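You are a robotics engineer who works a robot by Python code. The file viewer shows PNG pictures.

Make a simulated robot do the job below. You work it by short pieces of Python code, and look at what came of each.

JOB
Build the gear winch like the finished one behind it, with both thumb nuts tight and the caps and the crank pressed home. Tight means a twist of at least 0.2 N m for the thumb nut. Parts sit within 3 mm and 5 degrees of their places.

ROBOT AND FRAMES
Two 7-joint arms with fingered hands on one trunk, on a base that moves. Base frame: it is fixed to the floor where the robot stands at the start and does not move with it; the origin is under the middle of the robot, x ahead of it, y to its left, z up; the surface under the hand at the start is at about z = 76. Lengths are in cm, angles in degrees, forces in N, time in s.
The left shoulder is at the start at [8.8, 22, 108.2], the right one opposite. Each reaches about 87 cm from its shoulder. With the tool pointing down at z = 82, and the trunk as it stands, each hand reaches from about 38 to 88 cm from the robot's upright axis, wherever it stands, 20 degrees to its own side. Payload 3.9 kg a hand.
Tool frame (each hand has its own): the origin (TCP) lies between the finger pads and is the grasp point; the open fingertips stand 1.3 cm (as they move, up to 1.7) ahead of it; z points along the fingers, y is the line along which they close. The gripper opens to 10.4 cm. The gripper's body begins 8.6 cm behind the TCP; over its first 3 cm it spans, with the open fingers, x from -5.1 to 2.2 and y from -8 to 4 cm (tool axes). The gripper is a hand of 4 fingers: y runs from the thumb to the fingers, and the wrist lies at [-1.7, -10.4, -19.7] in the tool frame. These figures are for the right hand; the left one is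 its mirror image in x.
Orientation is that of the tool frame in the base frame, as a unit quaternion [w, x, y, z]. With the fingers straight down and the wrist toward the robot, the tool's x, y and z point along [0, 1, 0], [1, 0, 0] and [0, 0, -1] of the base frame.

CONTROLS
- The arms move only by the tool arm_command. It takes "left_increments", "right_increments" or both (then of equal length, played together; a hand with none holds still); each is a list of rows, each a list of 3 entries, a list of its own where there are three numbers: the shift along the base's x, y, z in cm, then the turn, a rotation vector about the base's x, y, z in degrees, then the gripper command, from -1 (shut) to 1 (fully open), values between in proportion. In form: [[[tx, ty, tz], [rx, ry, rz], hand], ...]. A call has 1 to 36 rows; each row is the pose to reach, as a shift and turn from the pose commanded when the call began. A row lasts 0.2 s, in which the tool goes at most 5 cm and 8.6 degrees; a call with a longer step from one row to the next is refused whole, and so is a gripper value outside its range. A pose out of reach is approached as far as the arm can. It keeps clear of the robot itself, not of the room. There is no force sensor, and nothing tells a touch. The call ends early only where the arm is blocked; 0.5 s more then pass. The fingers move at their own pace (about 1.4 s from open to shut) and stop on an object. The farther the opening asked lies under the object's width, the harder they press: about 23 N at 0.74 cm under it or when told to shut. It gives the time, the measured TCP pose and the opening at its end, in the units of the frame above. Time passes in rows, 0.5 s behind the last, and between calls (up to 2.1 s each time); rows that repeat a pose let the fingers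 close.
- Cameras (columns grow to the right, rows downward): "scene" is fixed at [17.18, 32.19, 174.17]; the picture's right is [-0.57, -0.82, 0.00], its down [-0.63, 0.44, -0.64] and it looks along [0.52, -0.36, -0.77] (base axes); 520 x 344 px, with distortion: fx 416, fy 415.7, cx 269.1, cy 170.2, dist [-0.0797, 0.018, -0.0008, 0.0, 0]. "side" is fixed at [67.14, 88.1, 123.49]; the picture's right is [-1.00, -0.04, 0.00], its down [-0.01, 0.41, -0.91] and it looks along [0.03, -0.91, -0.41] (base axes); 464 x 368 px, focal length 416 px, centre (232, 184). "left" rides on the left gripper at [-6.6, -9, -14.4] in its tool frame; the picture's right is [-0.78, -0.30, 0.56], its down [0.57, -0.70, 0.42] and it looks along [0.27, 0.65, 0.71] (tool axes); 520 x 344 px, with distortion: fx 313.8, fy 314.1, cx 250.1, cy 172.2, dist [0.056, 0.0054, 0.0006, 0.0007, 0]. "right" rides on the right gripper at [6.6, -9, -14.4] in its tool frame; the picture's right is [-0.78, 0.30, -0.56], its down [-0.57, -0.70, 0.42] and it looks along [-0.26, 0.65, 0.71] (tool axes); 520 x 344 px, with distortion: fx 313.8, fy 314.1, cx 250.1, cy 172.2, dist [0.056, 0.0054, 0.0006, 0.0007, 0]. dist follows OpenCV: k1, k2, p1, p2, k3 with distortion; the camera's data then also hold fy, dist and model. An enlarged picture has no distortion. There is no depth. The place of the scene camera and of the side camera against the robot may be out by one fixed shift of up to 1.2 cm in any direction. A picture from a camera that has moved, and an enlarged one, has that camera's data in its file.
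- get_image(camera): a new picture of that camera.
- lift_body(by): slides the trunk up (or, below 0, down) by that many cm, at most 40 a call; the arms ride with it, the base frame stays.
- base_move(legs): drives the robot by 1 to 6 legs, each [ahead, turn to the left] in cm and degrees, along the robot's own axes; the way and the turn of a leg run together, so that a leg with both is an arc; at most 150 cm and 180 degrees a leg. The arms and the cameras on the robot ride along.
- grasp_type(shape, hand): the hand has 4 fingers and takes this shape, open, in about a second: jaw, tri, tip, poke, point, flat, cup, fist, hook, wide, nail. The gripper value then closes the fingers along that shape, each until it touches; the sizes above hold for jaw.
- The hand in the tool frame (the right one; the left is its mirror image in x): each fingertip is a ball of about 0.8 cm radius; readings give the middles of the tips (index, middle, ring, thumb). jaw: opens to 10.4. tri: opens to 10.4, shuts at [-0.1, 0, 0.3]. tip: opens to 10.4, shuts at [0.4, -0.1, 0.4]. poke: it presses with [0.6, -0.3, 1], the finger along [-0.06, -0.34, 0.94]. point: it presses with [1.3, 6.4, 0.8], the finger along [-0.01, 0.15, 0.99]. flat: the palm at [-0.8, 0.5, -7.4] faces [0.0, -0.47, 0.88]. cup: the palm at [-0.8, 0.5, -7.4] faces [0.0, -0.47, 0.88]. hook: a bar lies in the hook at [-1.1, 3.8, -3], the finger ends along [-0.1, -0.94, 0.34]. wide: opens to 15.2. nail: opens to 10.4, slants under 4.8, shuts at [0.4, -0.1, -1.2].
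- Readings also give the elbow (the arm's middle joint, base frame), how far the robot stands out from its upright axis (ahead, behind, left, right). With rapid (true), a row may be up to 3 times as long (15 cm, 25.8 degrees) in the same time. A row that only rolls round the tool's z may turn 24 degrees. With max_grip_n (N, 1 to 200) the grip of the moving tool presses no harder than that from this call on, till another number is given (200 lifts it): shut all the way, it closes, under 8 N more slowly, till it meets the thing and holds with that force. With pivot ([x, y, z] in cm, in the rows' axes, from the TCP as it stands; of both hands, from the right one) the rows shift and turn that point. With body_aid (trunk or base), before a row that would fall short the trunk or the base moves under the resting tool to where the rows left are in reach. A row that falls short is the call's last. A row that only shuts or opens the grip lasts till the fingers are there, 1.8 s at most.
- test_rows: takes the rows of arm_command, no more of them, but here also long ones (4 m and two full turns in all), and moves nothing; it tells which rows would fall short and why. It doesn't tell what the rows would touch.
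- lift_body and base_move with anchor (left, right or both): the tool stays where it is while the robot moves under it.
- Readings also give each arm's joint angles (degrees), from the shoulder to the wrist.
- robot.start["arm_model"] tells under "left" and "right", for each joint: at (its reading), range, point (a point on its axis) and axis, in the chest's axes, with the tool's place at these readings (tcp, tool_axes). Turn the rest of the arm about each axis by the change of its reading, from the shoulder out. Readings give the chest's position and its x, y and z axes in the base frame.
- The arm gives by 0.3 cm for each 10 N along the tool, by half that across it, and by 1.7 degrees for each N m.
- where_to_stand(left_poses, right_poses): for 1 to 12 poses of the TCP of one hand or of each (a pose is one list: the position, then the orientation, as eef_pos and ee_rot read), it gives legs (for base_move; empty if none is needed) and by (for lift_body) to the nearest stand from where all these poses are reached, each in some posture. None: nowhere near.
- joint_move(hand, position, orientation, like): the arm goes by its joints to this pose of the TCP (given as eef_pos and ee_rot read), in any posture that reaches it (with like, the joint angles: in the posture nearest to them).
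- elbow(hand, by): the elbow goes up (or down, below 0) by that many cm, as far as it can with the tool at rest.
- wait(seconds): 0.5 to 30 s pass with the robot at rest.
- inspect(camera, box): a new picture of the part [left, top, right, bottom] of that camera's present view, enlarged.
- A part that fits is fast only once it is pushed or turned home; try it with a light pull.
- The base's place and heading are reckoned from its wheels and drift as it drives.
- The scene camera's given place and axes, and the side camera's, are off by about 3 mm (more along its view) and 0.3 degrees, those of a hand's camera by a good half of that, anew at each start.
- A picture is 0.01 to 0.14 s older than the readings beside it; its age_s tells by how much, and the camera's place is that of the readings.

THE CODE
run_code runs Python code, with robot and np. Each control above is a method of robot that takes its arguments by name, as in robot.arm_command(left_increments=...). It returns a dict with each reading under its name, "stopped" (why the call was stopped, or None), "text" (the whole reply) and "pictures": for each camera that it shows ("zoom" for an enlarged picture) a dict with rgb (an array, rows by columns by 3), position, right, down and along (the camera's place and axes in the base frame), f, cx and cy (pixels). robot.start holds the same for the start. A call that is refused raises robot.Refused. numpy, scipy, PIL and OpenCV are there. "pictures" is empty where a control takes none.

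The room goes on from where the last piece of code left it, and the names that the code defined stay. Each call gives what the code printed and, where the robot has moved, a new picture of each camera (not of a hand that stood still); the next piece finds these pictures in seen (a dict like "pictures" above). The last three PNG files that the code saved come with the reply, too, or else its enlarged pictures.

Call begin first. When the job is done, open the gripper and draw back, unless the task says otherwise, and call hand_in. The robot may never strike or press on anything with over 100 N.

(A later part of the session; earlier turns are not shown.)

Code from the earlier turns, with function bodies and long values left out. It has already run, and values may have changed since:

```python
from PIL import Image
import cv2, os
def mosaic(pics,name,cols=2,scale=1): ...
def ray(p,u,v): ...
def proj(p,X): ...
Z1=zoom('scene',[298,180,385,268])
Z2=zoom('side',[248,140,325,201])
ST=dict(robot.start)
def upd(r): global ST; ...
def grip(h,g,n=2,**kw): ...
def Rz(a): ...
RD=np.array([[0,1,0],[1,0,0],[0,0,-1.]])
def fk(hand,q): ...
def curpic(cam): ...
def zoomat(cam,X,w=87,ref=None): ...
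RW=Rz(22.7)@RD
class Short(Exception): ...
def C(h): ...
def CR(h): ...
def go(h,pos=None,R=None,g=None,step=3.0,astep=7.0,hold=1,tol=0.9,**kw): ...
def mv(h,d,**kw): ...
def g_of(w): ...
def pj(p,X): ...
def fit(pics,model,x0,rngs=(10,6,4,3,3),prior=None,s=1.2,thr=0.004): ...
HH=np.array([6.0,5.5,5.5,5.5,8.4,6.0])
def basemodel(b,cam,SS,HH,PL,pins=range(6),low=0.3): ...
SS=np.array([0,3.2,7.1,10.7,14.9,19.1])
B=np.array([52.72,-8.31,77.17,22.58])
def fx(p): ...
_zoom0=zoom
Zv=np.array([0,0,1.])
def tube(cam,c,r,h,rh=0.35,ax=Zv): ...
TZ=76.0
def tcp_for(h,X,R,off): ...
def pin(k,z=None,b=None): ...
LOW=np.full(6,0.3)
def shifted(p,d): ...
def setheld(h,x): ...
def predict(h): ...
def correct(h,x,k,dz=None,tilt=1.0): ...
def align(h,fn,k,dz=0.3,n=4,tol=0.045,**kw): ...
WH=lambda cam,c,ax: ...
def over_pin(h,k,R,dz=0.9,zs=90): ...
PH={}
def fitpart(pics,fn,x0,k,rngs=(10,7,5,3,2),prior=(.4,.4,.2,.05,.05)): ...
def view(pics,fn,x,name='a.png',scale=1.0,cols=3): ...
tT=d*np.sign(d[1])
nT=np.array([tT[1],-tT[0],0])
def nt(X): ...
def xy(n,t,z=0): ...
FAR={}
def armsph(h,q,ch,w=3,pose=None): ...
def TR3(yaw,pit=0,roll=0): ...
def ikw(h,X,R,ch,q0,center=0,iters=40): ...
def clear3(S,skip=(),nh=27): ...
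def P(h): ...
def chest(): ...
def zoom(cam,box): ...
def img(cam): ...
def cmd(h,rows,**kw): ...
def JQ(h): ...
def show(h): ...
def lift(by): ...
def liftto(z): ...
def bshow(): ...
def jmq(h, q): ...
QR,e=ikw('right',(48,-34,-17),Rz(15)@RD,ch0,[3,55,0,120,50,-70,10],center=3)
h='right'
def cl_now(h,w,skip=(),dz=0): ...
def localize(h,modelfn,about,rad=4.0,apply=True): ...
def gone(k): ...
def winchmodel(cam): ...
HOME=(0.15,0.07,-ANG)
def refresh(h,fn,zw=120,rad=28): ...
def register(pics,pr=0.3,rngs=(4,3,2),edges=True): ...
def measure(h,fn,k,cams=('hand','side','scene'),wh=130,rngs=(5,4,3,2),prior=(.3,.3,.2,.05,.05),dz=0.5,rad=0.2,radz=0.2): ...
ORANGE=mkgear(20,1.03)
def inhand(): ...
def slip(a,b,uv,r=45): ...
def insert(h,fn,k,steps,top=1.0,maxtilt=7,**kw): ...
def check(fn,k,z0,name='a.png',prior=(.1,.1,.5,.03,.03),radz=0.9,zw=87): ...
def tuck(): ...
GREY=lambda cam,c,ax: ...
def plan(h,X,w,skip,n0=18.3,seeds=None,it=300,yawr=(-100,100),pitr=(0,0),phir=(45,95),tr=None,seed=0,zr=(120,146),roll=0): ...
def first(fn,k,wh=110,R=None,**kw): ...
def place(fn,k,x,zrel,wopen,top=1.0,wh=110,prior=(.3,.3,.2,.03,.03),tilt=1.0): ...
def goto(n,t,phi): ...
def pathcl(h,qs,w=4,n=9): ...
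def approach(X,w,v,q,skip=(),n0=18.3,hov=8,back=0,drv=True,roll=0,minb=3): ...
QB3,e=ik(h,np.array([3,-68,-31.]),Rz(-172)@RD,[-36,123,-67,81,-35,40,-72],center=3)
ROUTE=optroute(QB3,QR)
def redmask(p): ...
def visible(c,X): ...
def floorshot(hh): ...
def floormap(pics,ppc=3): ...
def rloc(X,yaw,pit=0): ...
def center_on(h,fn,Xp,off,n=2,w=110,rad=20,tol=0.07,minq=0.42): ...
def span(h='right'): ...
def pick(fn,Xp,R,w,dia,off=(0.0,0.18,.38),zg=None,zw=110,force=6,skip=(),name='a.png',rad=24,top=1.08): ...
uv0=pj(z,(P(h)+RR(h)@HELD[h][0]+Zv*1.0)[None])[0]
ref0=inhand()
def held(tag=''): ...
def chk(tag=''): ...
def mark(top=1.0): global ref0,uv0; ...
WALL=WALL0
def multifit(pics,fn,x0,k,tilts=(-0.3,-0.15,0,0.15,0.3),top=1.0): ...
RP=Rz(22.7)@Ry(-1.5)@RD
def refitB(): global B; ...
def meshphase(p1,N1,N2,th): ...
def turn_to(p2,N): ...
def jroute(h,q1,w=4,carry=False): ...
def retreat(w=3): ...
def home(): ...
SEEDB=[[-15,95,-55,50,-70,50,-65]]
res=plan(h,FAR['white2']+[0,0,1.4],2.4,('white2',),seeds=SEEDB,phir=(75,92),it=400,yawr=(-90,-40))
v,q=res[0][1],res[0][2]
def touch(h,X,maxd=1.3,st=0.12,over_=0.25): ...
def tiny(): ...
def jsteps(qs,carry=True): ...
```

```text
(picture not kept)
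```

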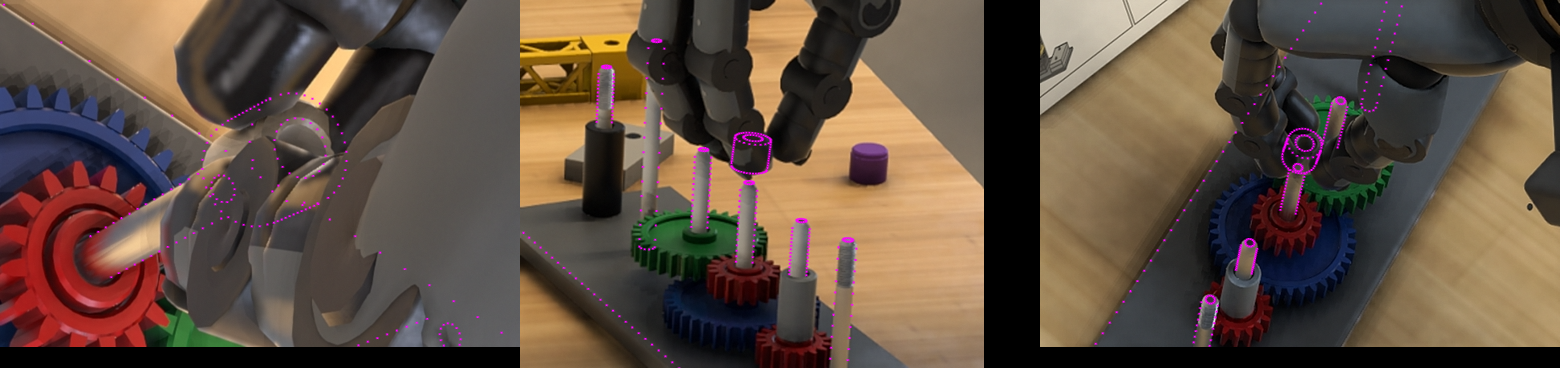

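```python
X=predict(h)[:3];zs_=[zoomat(h,X+Zv*.6,70),zoomat('side',X,26),zoomat('scene',X,30)]
print(ST['right_fingertips']);mosaic(zs_,'a.png',cols=3)
```

```text
[[0.79, 0.86, 0.34], [-1.05, 0.94, 0.42], [-2.97, -0.58, -6.29], [0.0, -0.94, 0.29]]
at 874 s; pictures: a.png
```

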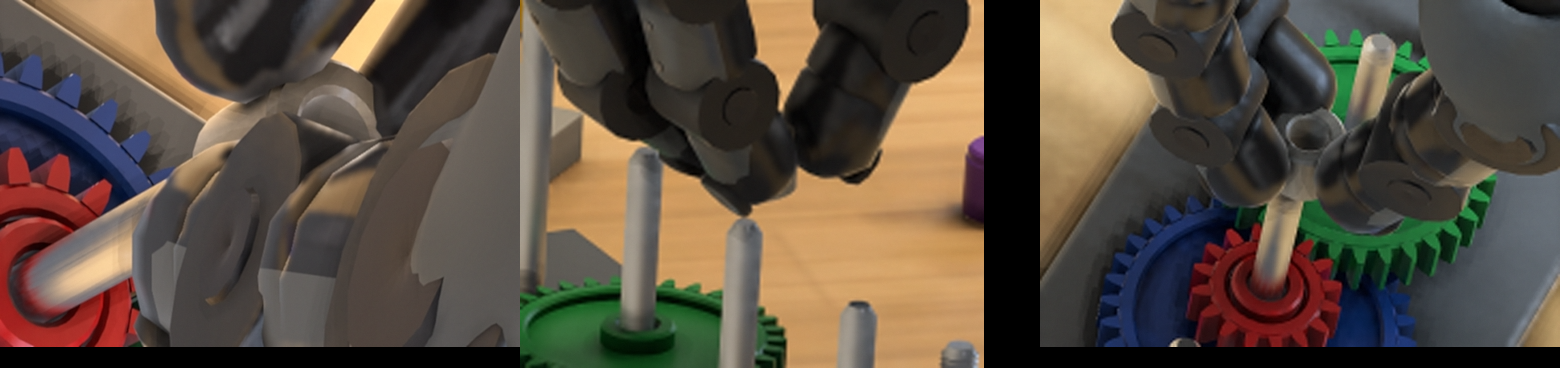

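```python
setheld(h,np.r_[predict(h)[:3],0,0]);kw=dict(cams=('hand','scene'),wh=80,prior=(.3,.3,.12,.03,.03))
x,pics=measure(h,WH,2,rad=0.3,**kw);view(pics,WH,x,name='b.png',cols=2)
for i in range(2):
    correct(h,x,2,0.3,tilt=0);x,pics=measure(h,WH,2,**kw)
    if np.hypot(*(x[:2]-pin(2)[:2]))<0.06: break
x,pics=insert(h,WH,2,(x[2]-pin(2)[2]+0.25,0.4,0.6),top=1.1,**kw);print(span());view(pics,WH,x,cols=2)
```

```text
part-pin [-0.03 -0.02  0.63] tilt [-0.3  0.1] inl [22, 41] 
part-pin [-0.05  0.09  0.31] tilt [ 1.7 -2.6] inl [23, 41] 
part-pin [-0.02 -0.04  0.29] tilt [ 1.7 -2.7] inl [18, 43] 
 slip px (1, 1, 0.8) dz -0.03 part-pin [ 0.04 -0.08 -0.16] tilt [-1.6 -1.2] inl [24, 51] 
 slip px (2, 1, 0.88) dz -0.03 part-pin [ 0.04 -0.04 -0.56] tilt [-2.6 -1.7] inl [36, 43] 
 slip px (1, 5, 0.5) dz -0.02 part-pin [ 0.03 -0.01 -1.24] tilt [-2.3 -1. ] inl [31, 43] 
2.0
at 878 s; pictures: scene, right, side, b.png, a.png
```

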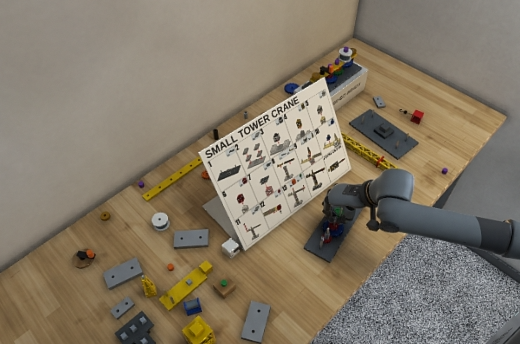

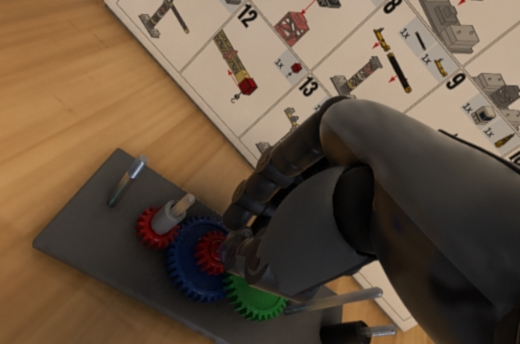

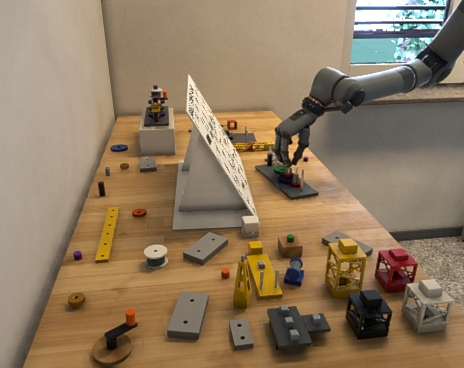

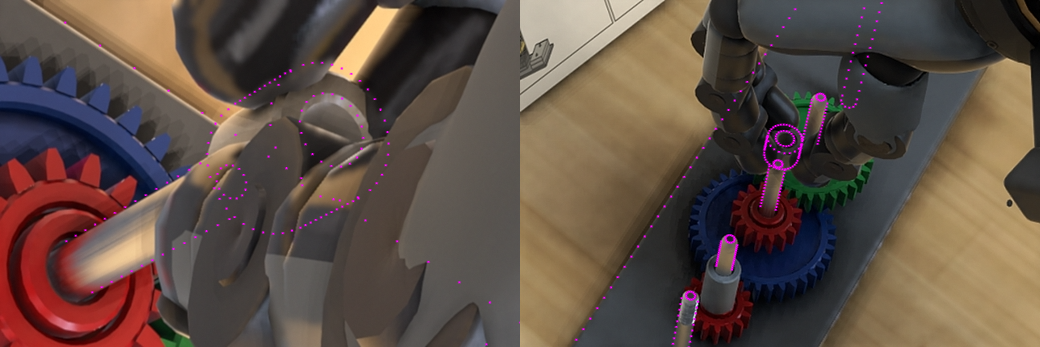

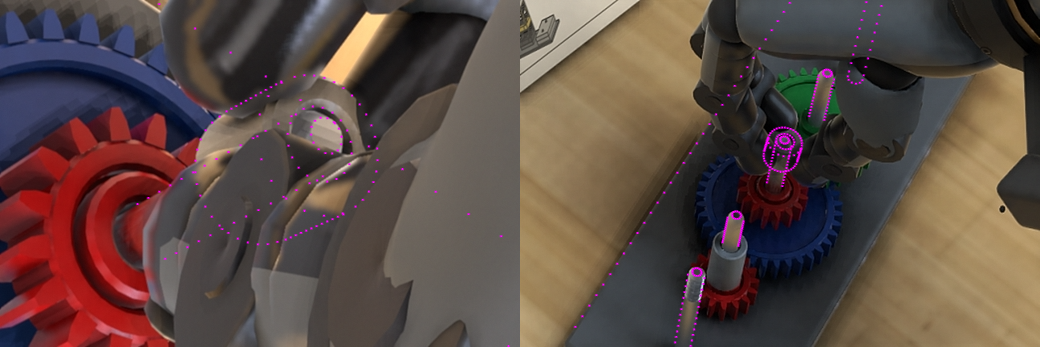

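```python
mv(h,[0,0,-1.2],step=0.4);grip(h,g_of(2.6),3);go(h,[C(h)[0],C(h)[1],91],step=2);go(h,[50,-20,91],RW);LOW[2]=3.6
x=check(WH,2,2.4,name='b.png')
RT=[QB3,ROUTE[2],ROUTE[3],ROUTE[4],ROUTE[5],ROUTE[6],ROUTE[7]]
def jroute(h,q1,w=4,carry=False):
    q0=JQ(h);q1=np.array(q1,float);B0,B1=q0[5]>0,q1[5]>0
    qs=[q1] if B0==B1 else (RT+[q1] if B0 else [ROUTE[6],ROUTE[3],QB3,q1])
    cl=pathcl(h,[q0]+qs,w,5)
    if cl[0]<5: raise Short(f'route {cl}')
    jsteps(qs,carry)
res=plan(h,FAR['orange']+[0,0,1.4],4.2,('orange',),phir=(60,92),it=500,yawr=(-105,-40))
for o in res: print(*o)
o=max(res,key=lambda o:o[0]);assert o[0]>4.5
v,q=o[1],o[2];tuck();o=approach(FAR['orange']+[0,0,1.4],4.2,v,q,skip=('orange',))
pick(ORANGE,FAR['orange'],TR3(v[3],1.5),4.2,3.0,off=(0,0.18,.38),zw=130,force=3.5,skip=('orange',))
```

```text
part-pin [-0.03  0.02 -3.12] tilt [-0.5  0.6] inl [71, 68, 33] 
height above plate 2.38 wanted 2.4
5.5 [ -10.    83.4  123.3 -104.7    0. ] [ -6.  95. -73.  54. -56.  63. -45.] (3.5, 3.6, 'bridge', 5.4)
4.5 [ 22.3  85.1 120.  -98.5   0. ] [-35.  40.  71.  38.   9. -76.  96.] (4.4, 3.8, 'bridge', 4.5)
base nt [17.82  0.13] phi 86.9 chest z 135.0
base nt [18.18 -9.96] phi 83.8 chest z 135.1
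top [-13. 117. -74.  72. -44.  63. -51.] 0.0
right [ 91.65   3.59 114.16] nt [ 90.72 -13.55] open 4.22 J [-20, 118, -69, 72, -42, 62, -52]
 loc [0.23 0.29 0.11] ratio 1.23 [164]
base nt [ 17.91 -10.07] phi 83.6 chest z 147.9
right [ 91.86   3.7  109.91] nt [ 90.95 -13.48] open 4.22 J [-18, 109, -65, 65, -48, 64, -48]
descent 3.2 5.5 6.9
 loc [-0.   -0.1   0.26] ratio 1.31 [82]
right [91.75  3.59 85.57] nt [ 90.81 -13.57] open 4.22 J [-11, 109, -73, 66, -49, 63, -49]
 seen [-0.25  0.16] [50]
 clear (3.5, 3.7, 'bridge', 5.0)
 part [91.01  3.66] [45] off [-0.43  0.17]
 part [91.    3.65] [43] off [-0.01  0.01]
 touch lag [0.11 0.09 0.1  0.12 0.17 0.18 0.34 0.44] img [ 0.    0.09  0.08 -0.05 -0.02 -0.03  0.1   0.23] read 77.41
 span 3.84 3.84 [[0.82, 1.49, 0.52], [-1.13, 1.51, 0.39], [-3.03, -0.61, -5.98], [-0.03, -2.34, 0.3]]
at 930 s; pictures: scene, right, left, side, b.png, a.png
```

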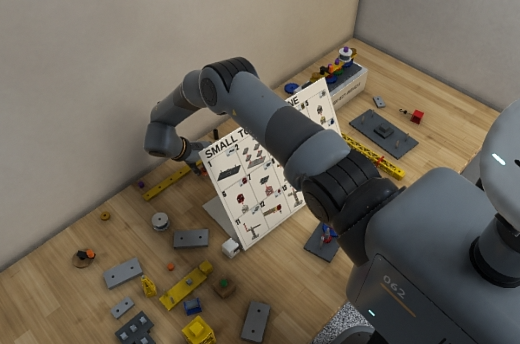

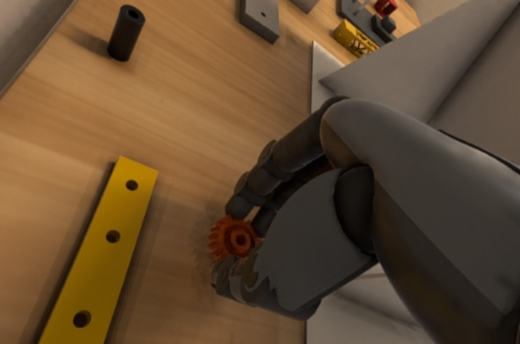

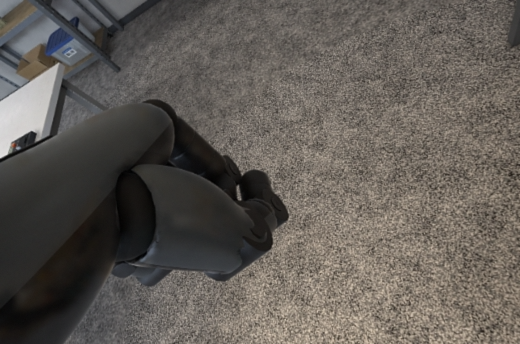

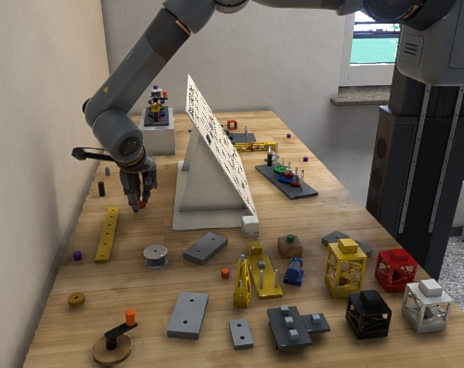

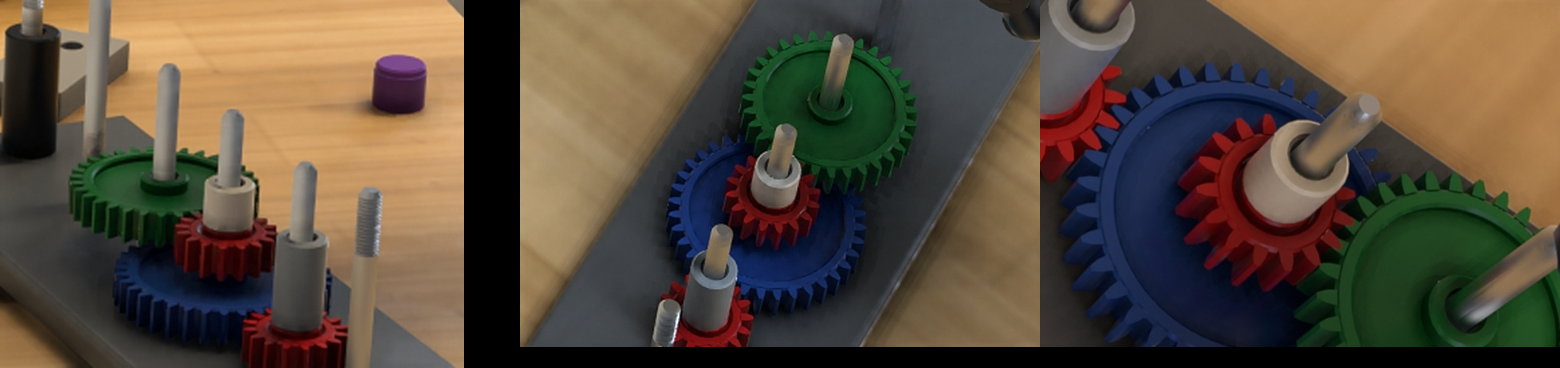

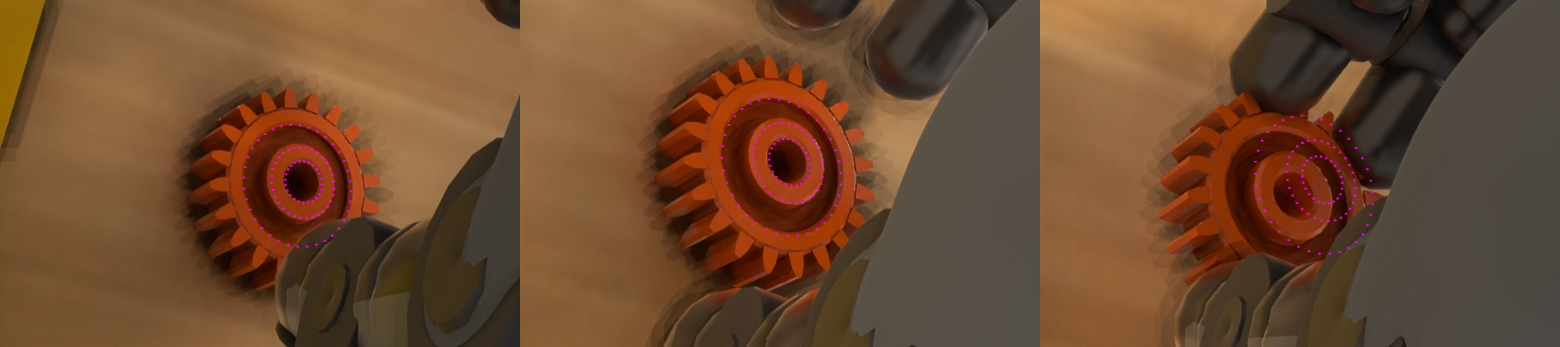

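```python
tiny();refresh(h,ORANGE,130,45);mark()
cmd(h,[[[0,0,2.5],[0,0,0],-1],[[0,0,0],[0,0,0],-1]]*4);chk('shake');upd(robot.wait(seconds=12));chk('wait')
s=slip(ref0,inhand(),uv0,r=55);assert np.hypot(s[0],s[1])<7
gone('orange');retreat();o=home();refresh(h,ORANGE,130,30);x,pics=first(ORANGE,3,wh=130,R=RP)
```

```text
in hand moved [-0.05  0.42] [53]
 ok shake (0, 0, 0.97) 3.84; ok wait (-2, 2, 0.75) 3.84;ascent 3.8 4.2 5.6
 ok lift (0, 3, 0.7) 3.81; ok j0 (2, 0, 0.78) 3.82; ok j1 (-2, 0, 0.68) 3.75; ok j2 (2, 1, 0.57) 3.71; ok j3 (3, 1, 0.52) 3.71; ok j4 (0, 0, 0.6) 3.67; ok j5 (1, 0, 0.62) 3.67; ok j6 (3, 1, 0.64) 3.74; ok j7 (4, 0, 0.69) 3.74;base nt [17.63  0.12] phi 1.8 chest z 134.9
base nt [ 0.79 -0.11] phi -11.1 chest z 135.0
 ok home (6, 3, 0.71) 3.75; loc [-0.22 -0.19 -0.44] ratio 1.25 [412]
base nt [ 0.84 -0.36] phi -10.7 chest z 129.1
 loc [-0.15 -0.07 -0.19] ratio 1.34 [335]
 ok  (7, 3, 0.67) 3.75; in hand moved [ 0.06 -0.08] [48]
 reg [ 0.26 -0.08 -0.01] [65, 165]
part-pin [-0.15  0.06  0.66] tilt [-2.   1.5] inl [81, 124, 145] phase 16.4 (1.39)
at 982 s; pictures: scene, right, left, side, t.png, a.png
```

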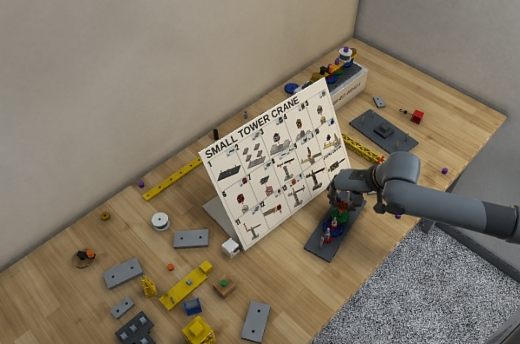

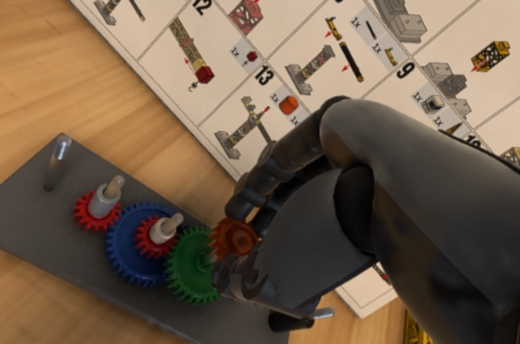

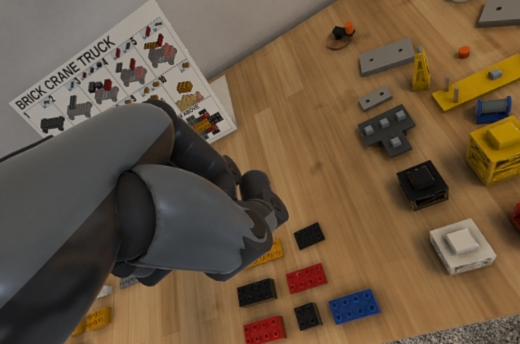

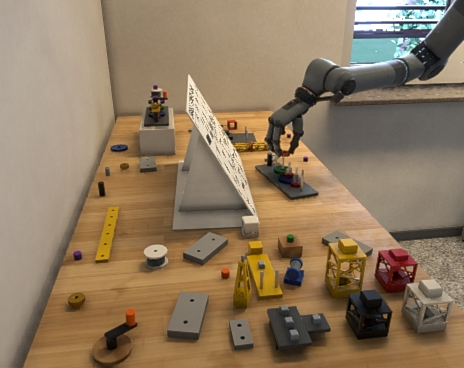

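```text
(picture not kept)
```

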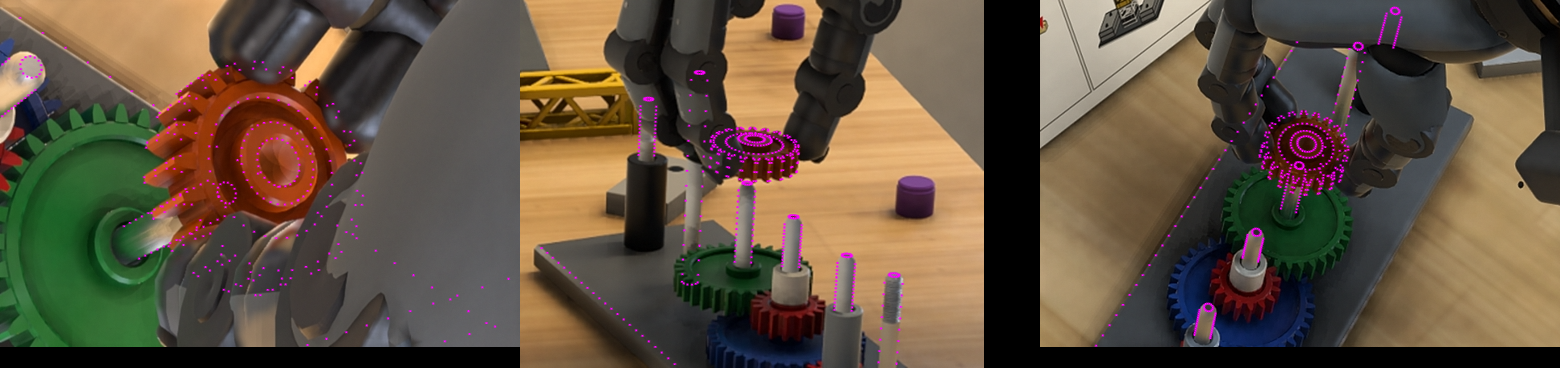

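```python
_register0=register
FOFF={}
for c_,box in(('scene',[298,180,385,268]),('side',[248,140,325,201])):
    z_={'scene':fx(Z1),'side':fx(Z2)}[c_];x_,q_=fit([z_],lambda x,p:basemodel(np.r_[B[:3]+x,B[3]],p['position'],SS,HH,None),np.zeros(3),rngs=(3,2,2),prior=[.03]*3);FOFF[c_]=x_;print(c_,x_,q_)
def register(pics,pr=0.3,rngs=(4,3,2),edges=True):
    if edges: return _register0(pics,pr,rngs,edges)
    d=FOFF['scene' if pics[0]['position'][2]>160 else 'side'];return [shifted(p,d) for p in pics],d,[0]
x,pics=measure(h,ORANGE,3,wh=130,prior=(.3,.3,.2,.03,.03))
place(ORANGE,3,x,3.3,4.2,wh=130,prior=(.3,.3,.2,.02,.02),tilt=0.5);LOW[3]=3.6
x=check(ORANGE,3,2.4,zw=100,name='b.png');PH['A3_2']=PH['last']
res=plan(h,FAR['grey2']+[0,0,1.65],2.3,('grey2',),seeds=SEEDB,phir=(78,92),it=500,yawr=(-75,-40));print(*res[0]);assert res[0][0]>4.5
v,q=res[0][1],res[0][2];tuck();o=approach(FAR['grey2']+[0,0,1.65],2.3,v,q,skip=('grey2',),back=2)
z2=zoomat('side',P(h)+[0,0,6],150);mosaic([o,z2],'a.png')
```

```text
scene [ 0.08 -0.07 -0.01] [233]
side [-0.    0.01 -0.06] [232]
part-pin [-0.15  0.05  0.66] tilt [-1.3  0.5] inl [78, 130, 142] phase 16.2 (1.40)
part-pin [0.01 0.13 0.38] tilt [0.2 0.1] inl [96, 130, 136] phase 15.5 (1.42)
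part-pin [ 0.   -0.11  0.32] tilt [-0.4  1.8] inl [71, 121, 134] phase 16.1 (1.45)
part-pin [-0.03 -0.03  0.26] tilt [-0.4 -0.8] inl [85, 120, 133] phase 15.8 (1.36)
 slip px (0, 0, 0.97) dz -0.05 part-pin [ 0.03 -0.03 -0.17] tilt [-0.7  0.1] inl [69, 98, 131] phase 15.7 (1.27)
 slip px (0, 0, 0.7) dz 0.06 part-pin [-0.02 -0.02 -0.6 ] tilt [ 2.6 -1. ] inl [89, 112, 130] phase 14.9 (1.44)
 slip px (0, -1, 0.36) dz -0.03 part-pin [-0.02 -0.02 -1.14] tilt [0.4 0.9] inl [83, 108, 140] phase 15.3 (1.38)
 slip px (0, 1, 0.35) dz -0.04 part-pin [-0.05 -0.03 -2.18] tilt [-0.2  1.3] inl [73, 88, 127] phase 16.0 (1.25)
part-pin [ 0.04 -0.02 -3.06] tilt [-2.1  0.3] inl [98, 138, 82] phase 14.1 (1.37)
height above plate 2.44 wanted 2.4
5.7 [-33.   80.8 121.4 -60.9   0. ] [-10.  95. -66.  48. -71.  44. -79.] (1.6, 2.5, 'nutB', 7.3)
base nt [17.92  0.25] phi 88.1 chest z 135.0
base nt [ 18.1 -32.6] phi 80.7 chest z 135.0
top [-22. 127. -70.  87. -59.  31. -72.] 0.0
right [ 97.74 -21.35 114.18] nt [ 92.05 -39.18] open 2.4 J [-24, 127, -68, 87, -58, 31, -72]
 loc [-0.08  0.61  0.22] ratio 1.23 [80]
base nt [ 18.09 -32.91] phi 80.5 chest z 147.9
right [104.26 -20.09 112.16] nt [ 98.69 -39.17] open 2.4 J [-22, 113, -63, 65, -60, 40, -80]
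descent 3.6 7.3 10.2
 loc [ 0.   -0.   -1.16] ratio 1.57 [26]
right [104.36 -19.91  85.71] nt [ 98.82 -39.01] open 2.4 J [-16, 112, -67, 65, -60, 41, -79]
at 1026 s; pictures: scene, right, left, side, b.png, a.png
```

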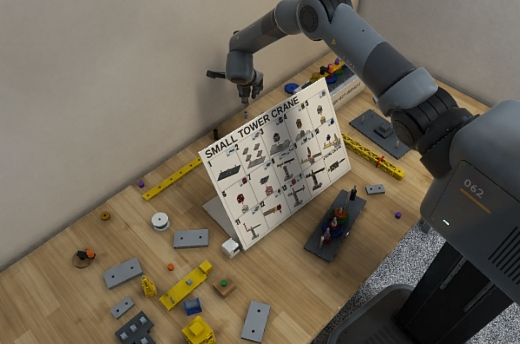

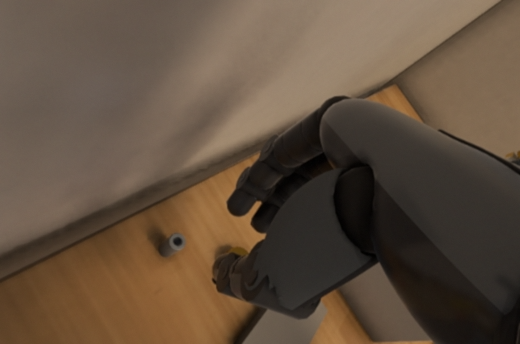

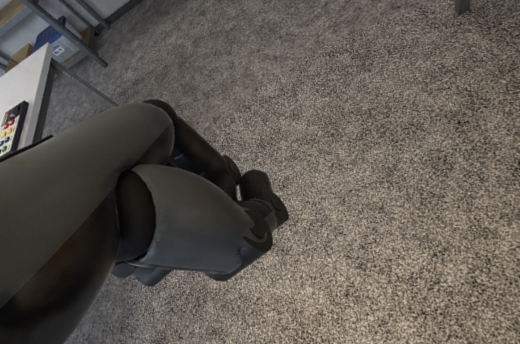

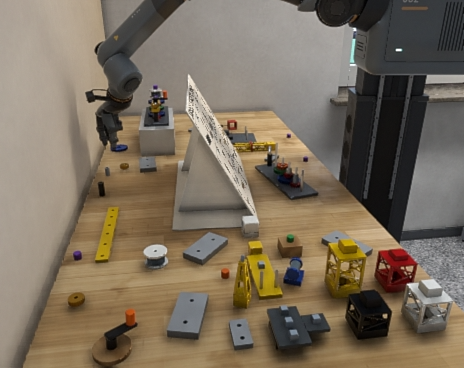

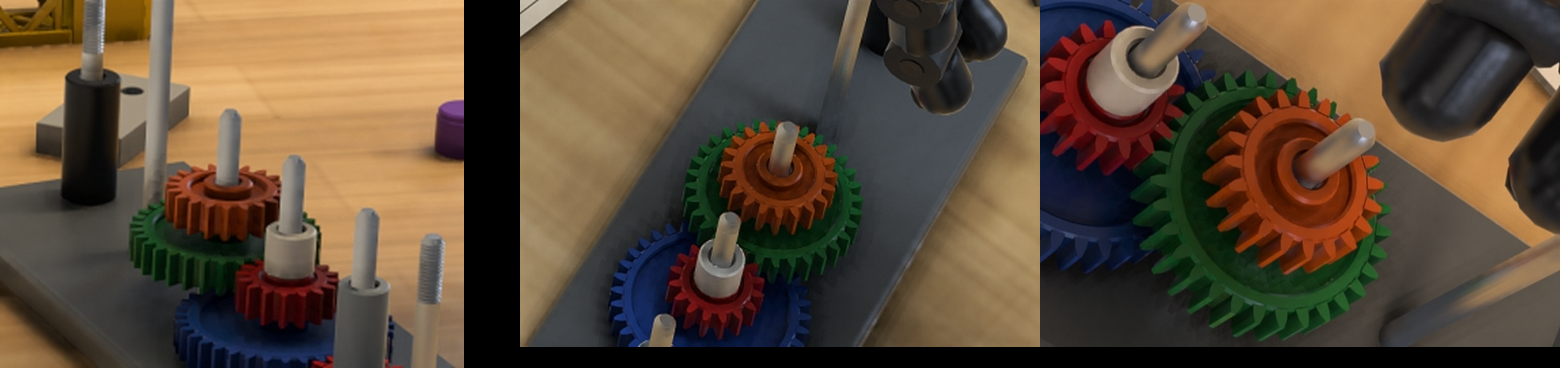

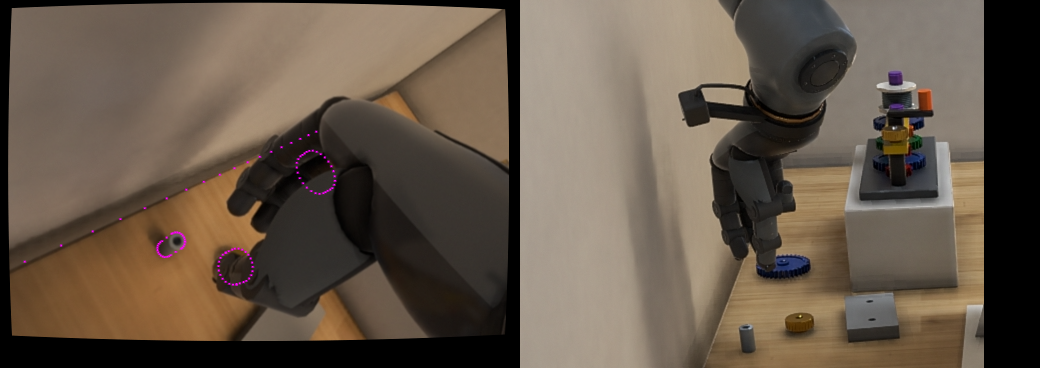

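```python
o_,d_=ray(z2,160,100);tc=nt(curpic(h)['position'])[1]+1;Xc=o_+d_*(tc-o_@tT)/(d_@tT);print('camera edge n',nt(Xc),cl_now(h,2.3));assert WALL-nt(Xc)[0]-2>0.8
pick(GREY,FAR['grey2'],TR3(-58,1.5),2.3,1.0,off=(-0.12,0.2,.38),zg=1.7,force=3.5,skip=('grey2',),name='b.png');assert 1.7<span()<2.4
mark(2.2);mv(h,-nT*2+[0,0,2],step=1)
gone('grey2');retreat();o=home();x,pics=first(GREY,4,R=RP)
```

```text
camera edge n [101.44 -27.14] (3.4, 6.2, 'grey2', 10.2)
 seen [-0.03 -0.09] [67]
 clear (1.6, 2.7, 'nutB', 6.8)
 part [106.19 -19.97] [49] off [-0.19  0.15]
 part [106.17 -19.88] [55] off [ 0.05 -0.09]
 part [106.16 -19.82] [59] off [ 0.04 -0.08]
 span 2.17 2.17 [[0.79, 1.01, 0.45], [-1.06, 0.92, 0.39], [-2.98, -0.56, -6.03], [0.09, -1.2, 0.25]]
ascent 3.4 4.9 9.0
 ok lift (-2, 6, 0.46) 2.17; ok j0 (-1, 6, 0.43) 2.17; ok j1 (-2, 6, 0.44) 2.17; ok j2 (1, 8, 0.36) 1.97;Traceback (most recent call last):
  File "code96", line 13, in retreat
    liftto(148);chk('lift');X=C(h);X[2]=max(X[2],114);X-=nT*max(0,X@nT-92);go(h,X,step=2);jroute(h,QR,carry=True);liftto(135)
                                                                                          ~~~~~~^^^^^^^^^^^^^^^^^
  File "code101", line 10, in jroute
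    jsteps(qs,carry)
    ~~~~~~^^^^^^^^^^
  File "code98", line 9, in jsteps
    if carry: chk(f'j{i}')
              ~~~^^^^^^^^^
  File "code88", line 4, in chk
    if sp<chk.sp-0.35 or (np.hypot(s[0],s[1])>22 and s[2]>0.45): raise Short(f'hold changed {tag} {s} {sp}')
                                                                 ^^^^^^^^^^^^^^^^^^^^^^^^^^^^^^^^^^^^^^^^^^^
Short: hold changed j3 (3, 26, 0.27) 1.75
at 1048 s; pictures: scene, right, left, side, b.png
```

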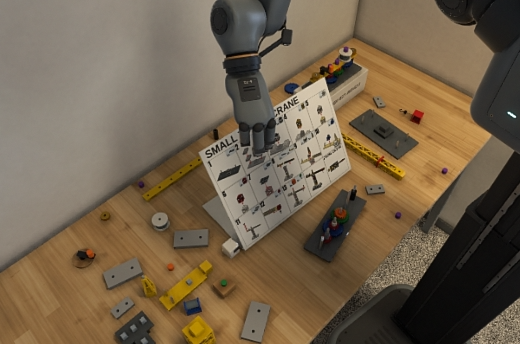

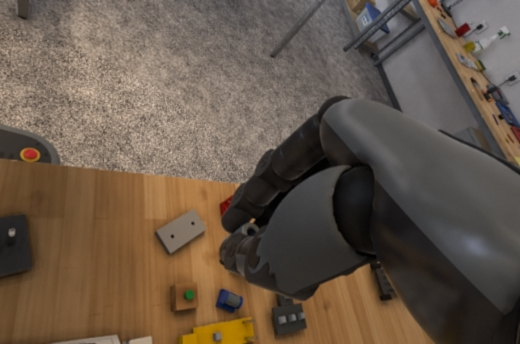

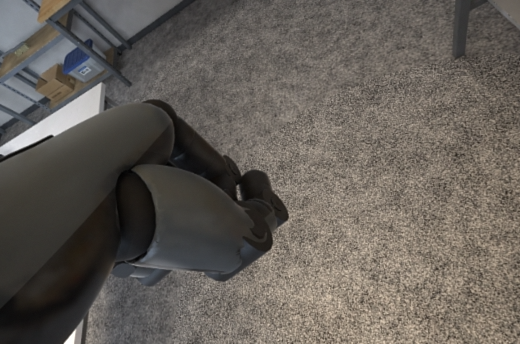

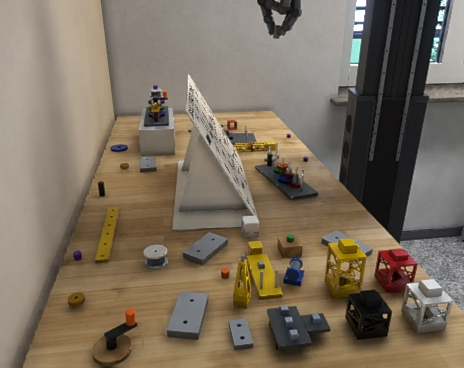

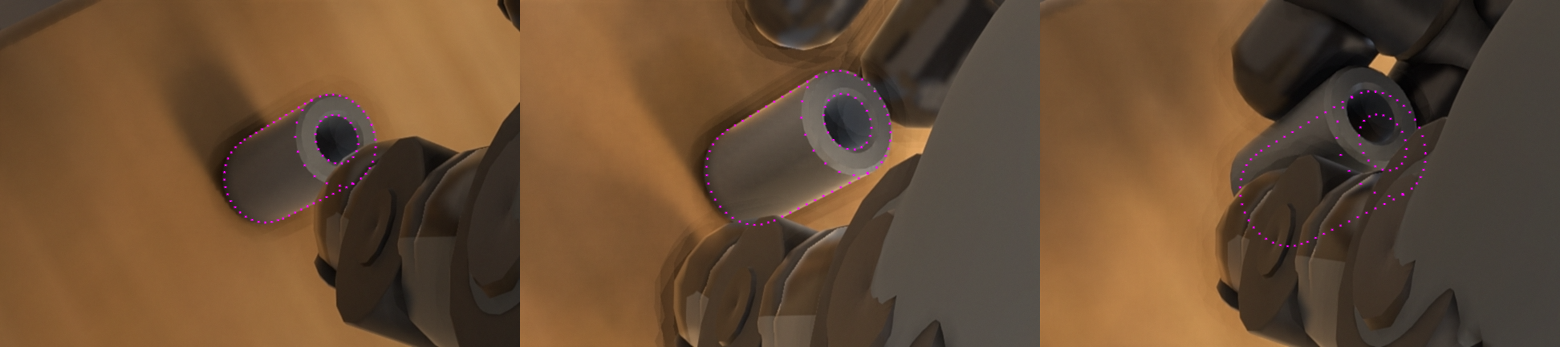

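```python
show(h);print(ST['right_fingertips']);X=P(h)
mosaic([np.clip(ref0*1.6,0,255).astype(np.uint8),np.clip(inhand()*1.6,0,255).astype(np.uint8),zoomat('side',X,40)['rgb'],zoomat('scene',X,60)['rgb']],'a.png',scale=1.2)
```

```text
right [ 60.88   3.04 117.15] nt [60.38 -8.36] open 0.24 J [-15, 137, -48, 126, 23, 37, 31]
[[0.64, 0.7, 0.38], [-1.14, 0.81, 0.42], [-2.96, -0.54, -6.14], [-0.02, -1.0, 0.29]]
at 1048 s; pictures: a.png
```

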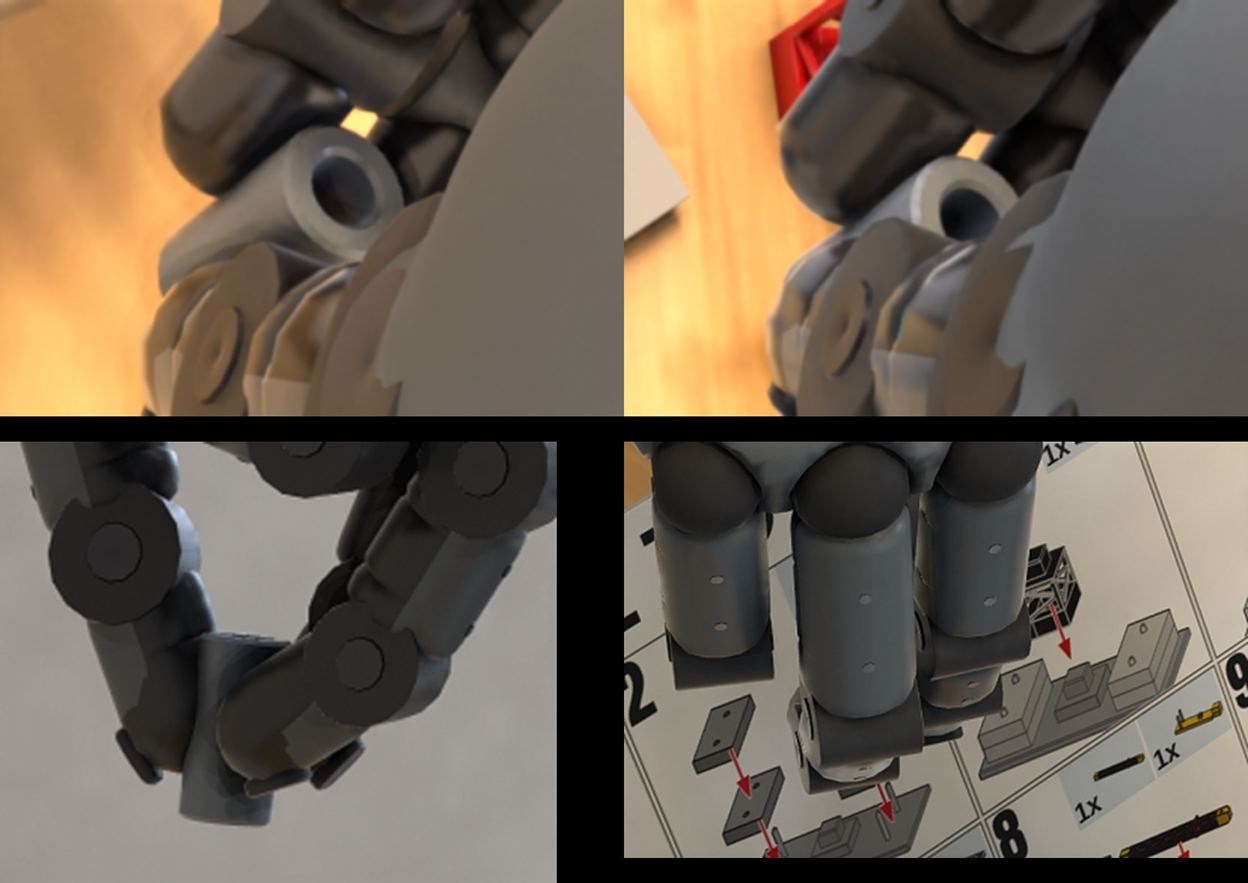

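```python
tiny();mark(2.2);jsteps([ROUTE[5],ROUTE[6],ROUTE[7],QR]);liftto(135);o=home();x,pics=first(GREY,4,R=RP,prior=(.3,.3,.2,.1,.1))
```

```text
ok j0 (1, 7, 0.57) 1.53;Traceback (most recent call last):
  File "code106", line 2, in <module>
    tiny();mark(2.2);jsteps([ROUTE[5],ROUTE[6],ROUTE[7],QR]);liftto(135);o=home();x,pics=first(GREY,4,R=RP,prior=(.3,.3,.2,.1,.1))
                     ~~~~~~^^^^^^^^^^^^^^^^^^^^^^^^^^^^^^^^^
  File "code98", line 9, in jsteps
    if carry: chk(f'j{i}')
              ~~~^^^^^^^^^
  File "code88", line 4, in chk
    if sp<chk.sp-0.35 or (np.hypot(s[0],s[1])>22 and s[2]>0.45): raise Short(f'hold changed {tag} {s} {sp}')
                                                                 ^^^^^^^^^^^^^^^^^^^^^^^^^^^^^^^^^^^^^^^^^^^
Short: hold changed j1 (5, -12, 0.25) 1.37
at 1051 s; pictures: scene, right, side, t.png
```

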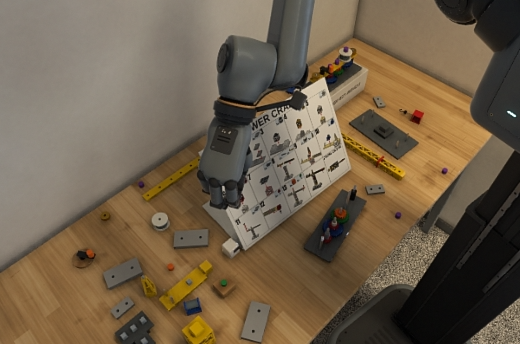

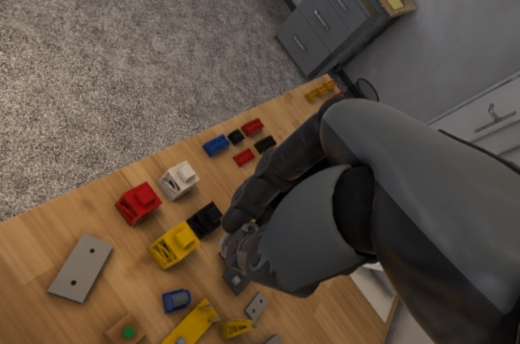

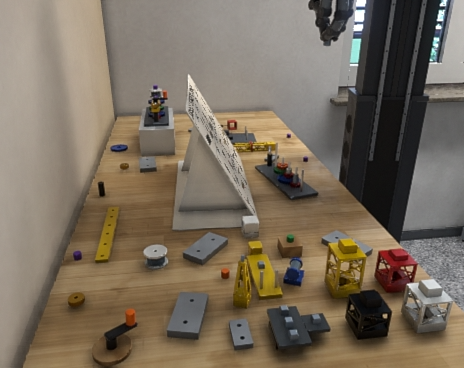

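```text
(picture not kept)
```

```python
show(h);print(ST['right_fingertips']);X=P(h)
mosaic([np.clip(ref0*1.6,0,255).astype(np.uint8),np.clip(inhand()*1.6,0,255).astype(np.uint8),zoomat('side',X,40)['rgb'],zoomat('scene',X,60)['rgb']],'a.png',scale=1.2)
```

```text
right [ 52.83  13.59 117.16] nt [54.44  3.5 ] open 0.11 J [-13, 116, -25, 135, 49, -9, 39]
[[0.73, 0.51, 0.4], [-1.12, 0.61, 0.34], [-2.96, -0.54, -6.14], [0.0, -0.81, 0.14]]
at 1051 s; pictures: a.png
```

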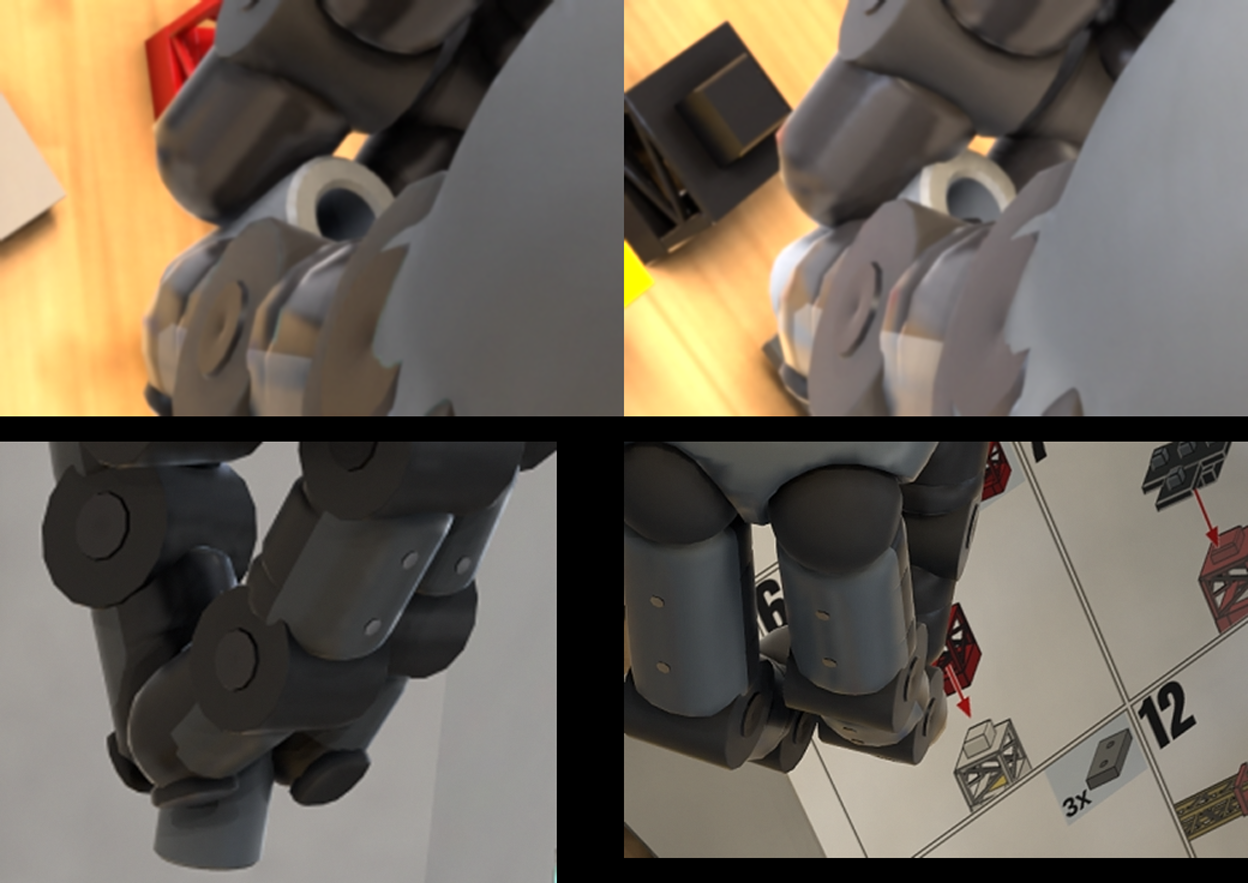

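```python
tiny();XS=xy(49,-6,TZ);R=CR(h);u_,_,vt=np.linalg.svd(R);yaw=np.degrees(np.arctan2(R[1,1],R[0,1]));R=Rz(yaw-15)@RD
c,Rc=chest();ch=(c-[0,0,16],Rc);q_,e=ikw(h,XS+[0,0,2],R,ch,JQ(h));print(q_.round(),e,clear3(armsph(h,q_,ch,3)));assert e<0.1
lift(-16);print(span());go(h,XS+[0,0,12],R,step=2,astep=4);print(span());show(h)
go(h,XS+[0,0,3.6],R,step=1.5,hold=2);print(span(),ST['right_fingertips'])
mosaic([zoomat('side',XS+[0,0,3],40),zoomat('scene',XS+[0,0,2],50),zoomat(h,P(h),100)],'a.png',cols=3)
```

```text
[-30.  54. -34. 114.  -4. -25.  42.] 0.004412602567154607 (39.1, 6.0, 'winch', 7.2)
1.36
1.38
right [49.33  3.12 88.02] nt [49.05 -6.13] open 0.05 J [-25, 85, -41, 130, -17, -28, 79]
1.38 [[0.73, 0.51, 0.4], [-1.12, 0.61, 0.34], [-3.06, -0.62, -6.04], [-0.02, -0.82, 0.23]]
at 1058 s; pictures: scene, right, left, side, t.png, a.png
```

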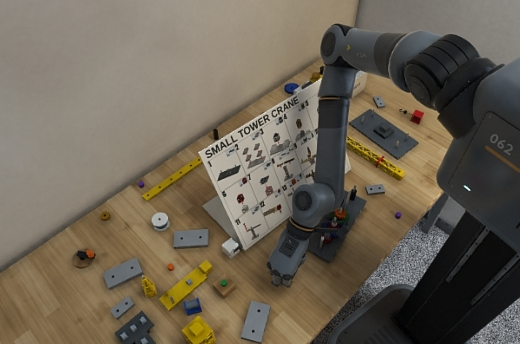

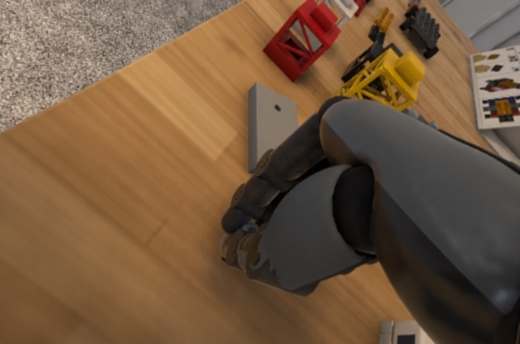

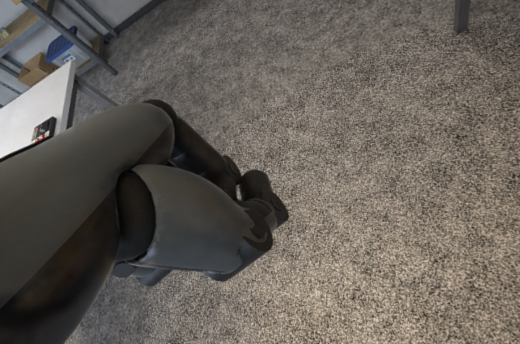

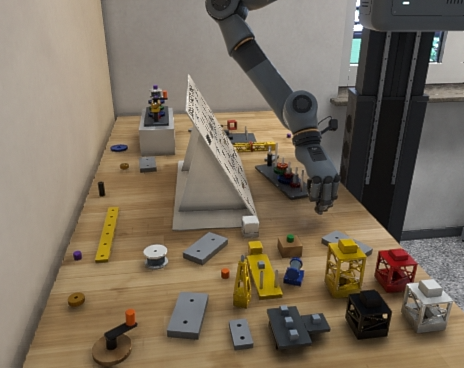

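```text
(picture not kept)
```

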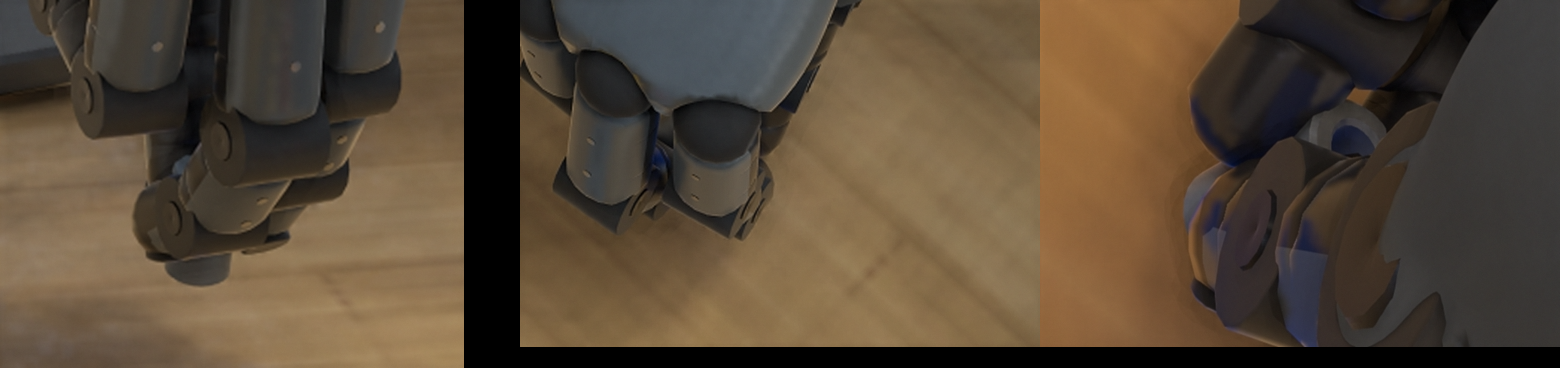

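```python
import inspect as _ins
show(h)
print(XS, P(h), C(h))
```

```text
right [49.19  3.28 79.49] nt [48.94 -5.94] open 0.05 J [-20, 70, -47, 115, -22, -24, 74]
[49.26  3.24 76.  ] [49.19  3.28 79.49] [49.26  3.24 79.6 ]
at 1058 s; pictures: none, as the robot has not moved
```

```python
X=P(h)+[0,0,-0.7]
z1=zoomat(h,X,150)
z2=zoomat('scene',X,80)
z3=zoomat('side',X,80)
mosaic([img(z1),img(z2),img(z3)],'a.png',cols=3)
print(ST['right_fingertips'],span())
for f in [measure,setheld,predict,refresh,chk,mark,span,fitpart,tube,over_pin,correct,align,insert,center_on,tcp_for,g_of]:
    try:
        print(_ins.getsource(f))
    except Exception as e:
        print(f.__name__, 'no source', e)
```

```text
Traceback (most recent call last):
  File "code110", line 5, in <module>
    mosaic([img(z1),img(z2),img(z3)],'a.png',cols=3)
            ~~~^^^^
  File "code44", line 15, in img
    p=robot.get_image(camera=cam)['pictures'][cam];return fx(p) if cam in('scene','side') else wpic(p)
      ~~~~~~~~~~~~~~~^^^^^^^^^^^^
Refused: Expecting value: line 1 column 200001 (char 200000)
at 1058 s; pictures: 1540_zoom.png, 1541_zoom.png, 1542_zoom.png
```

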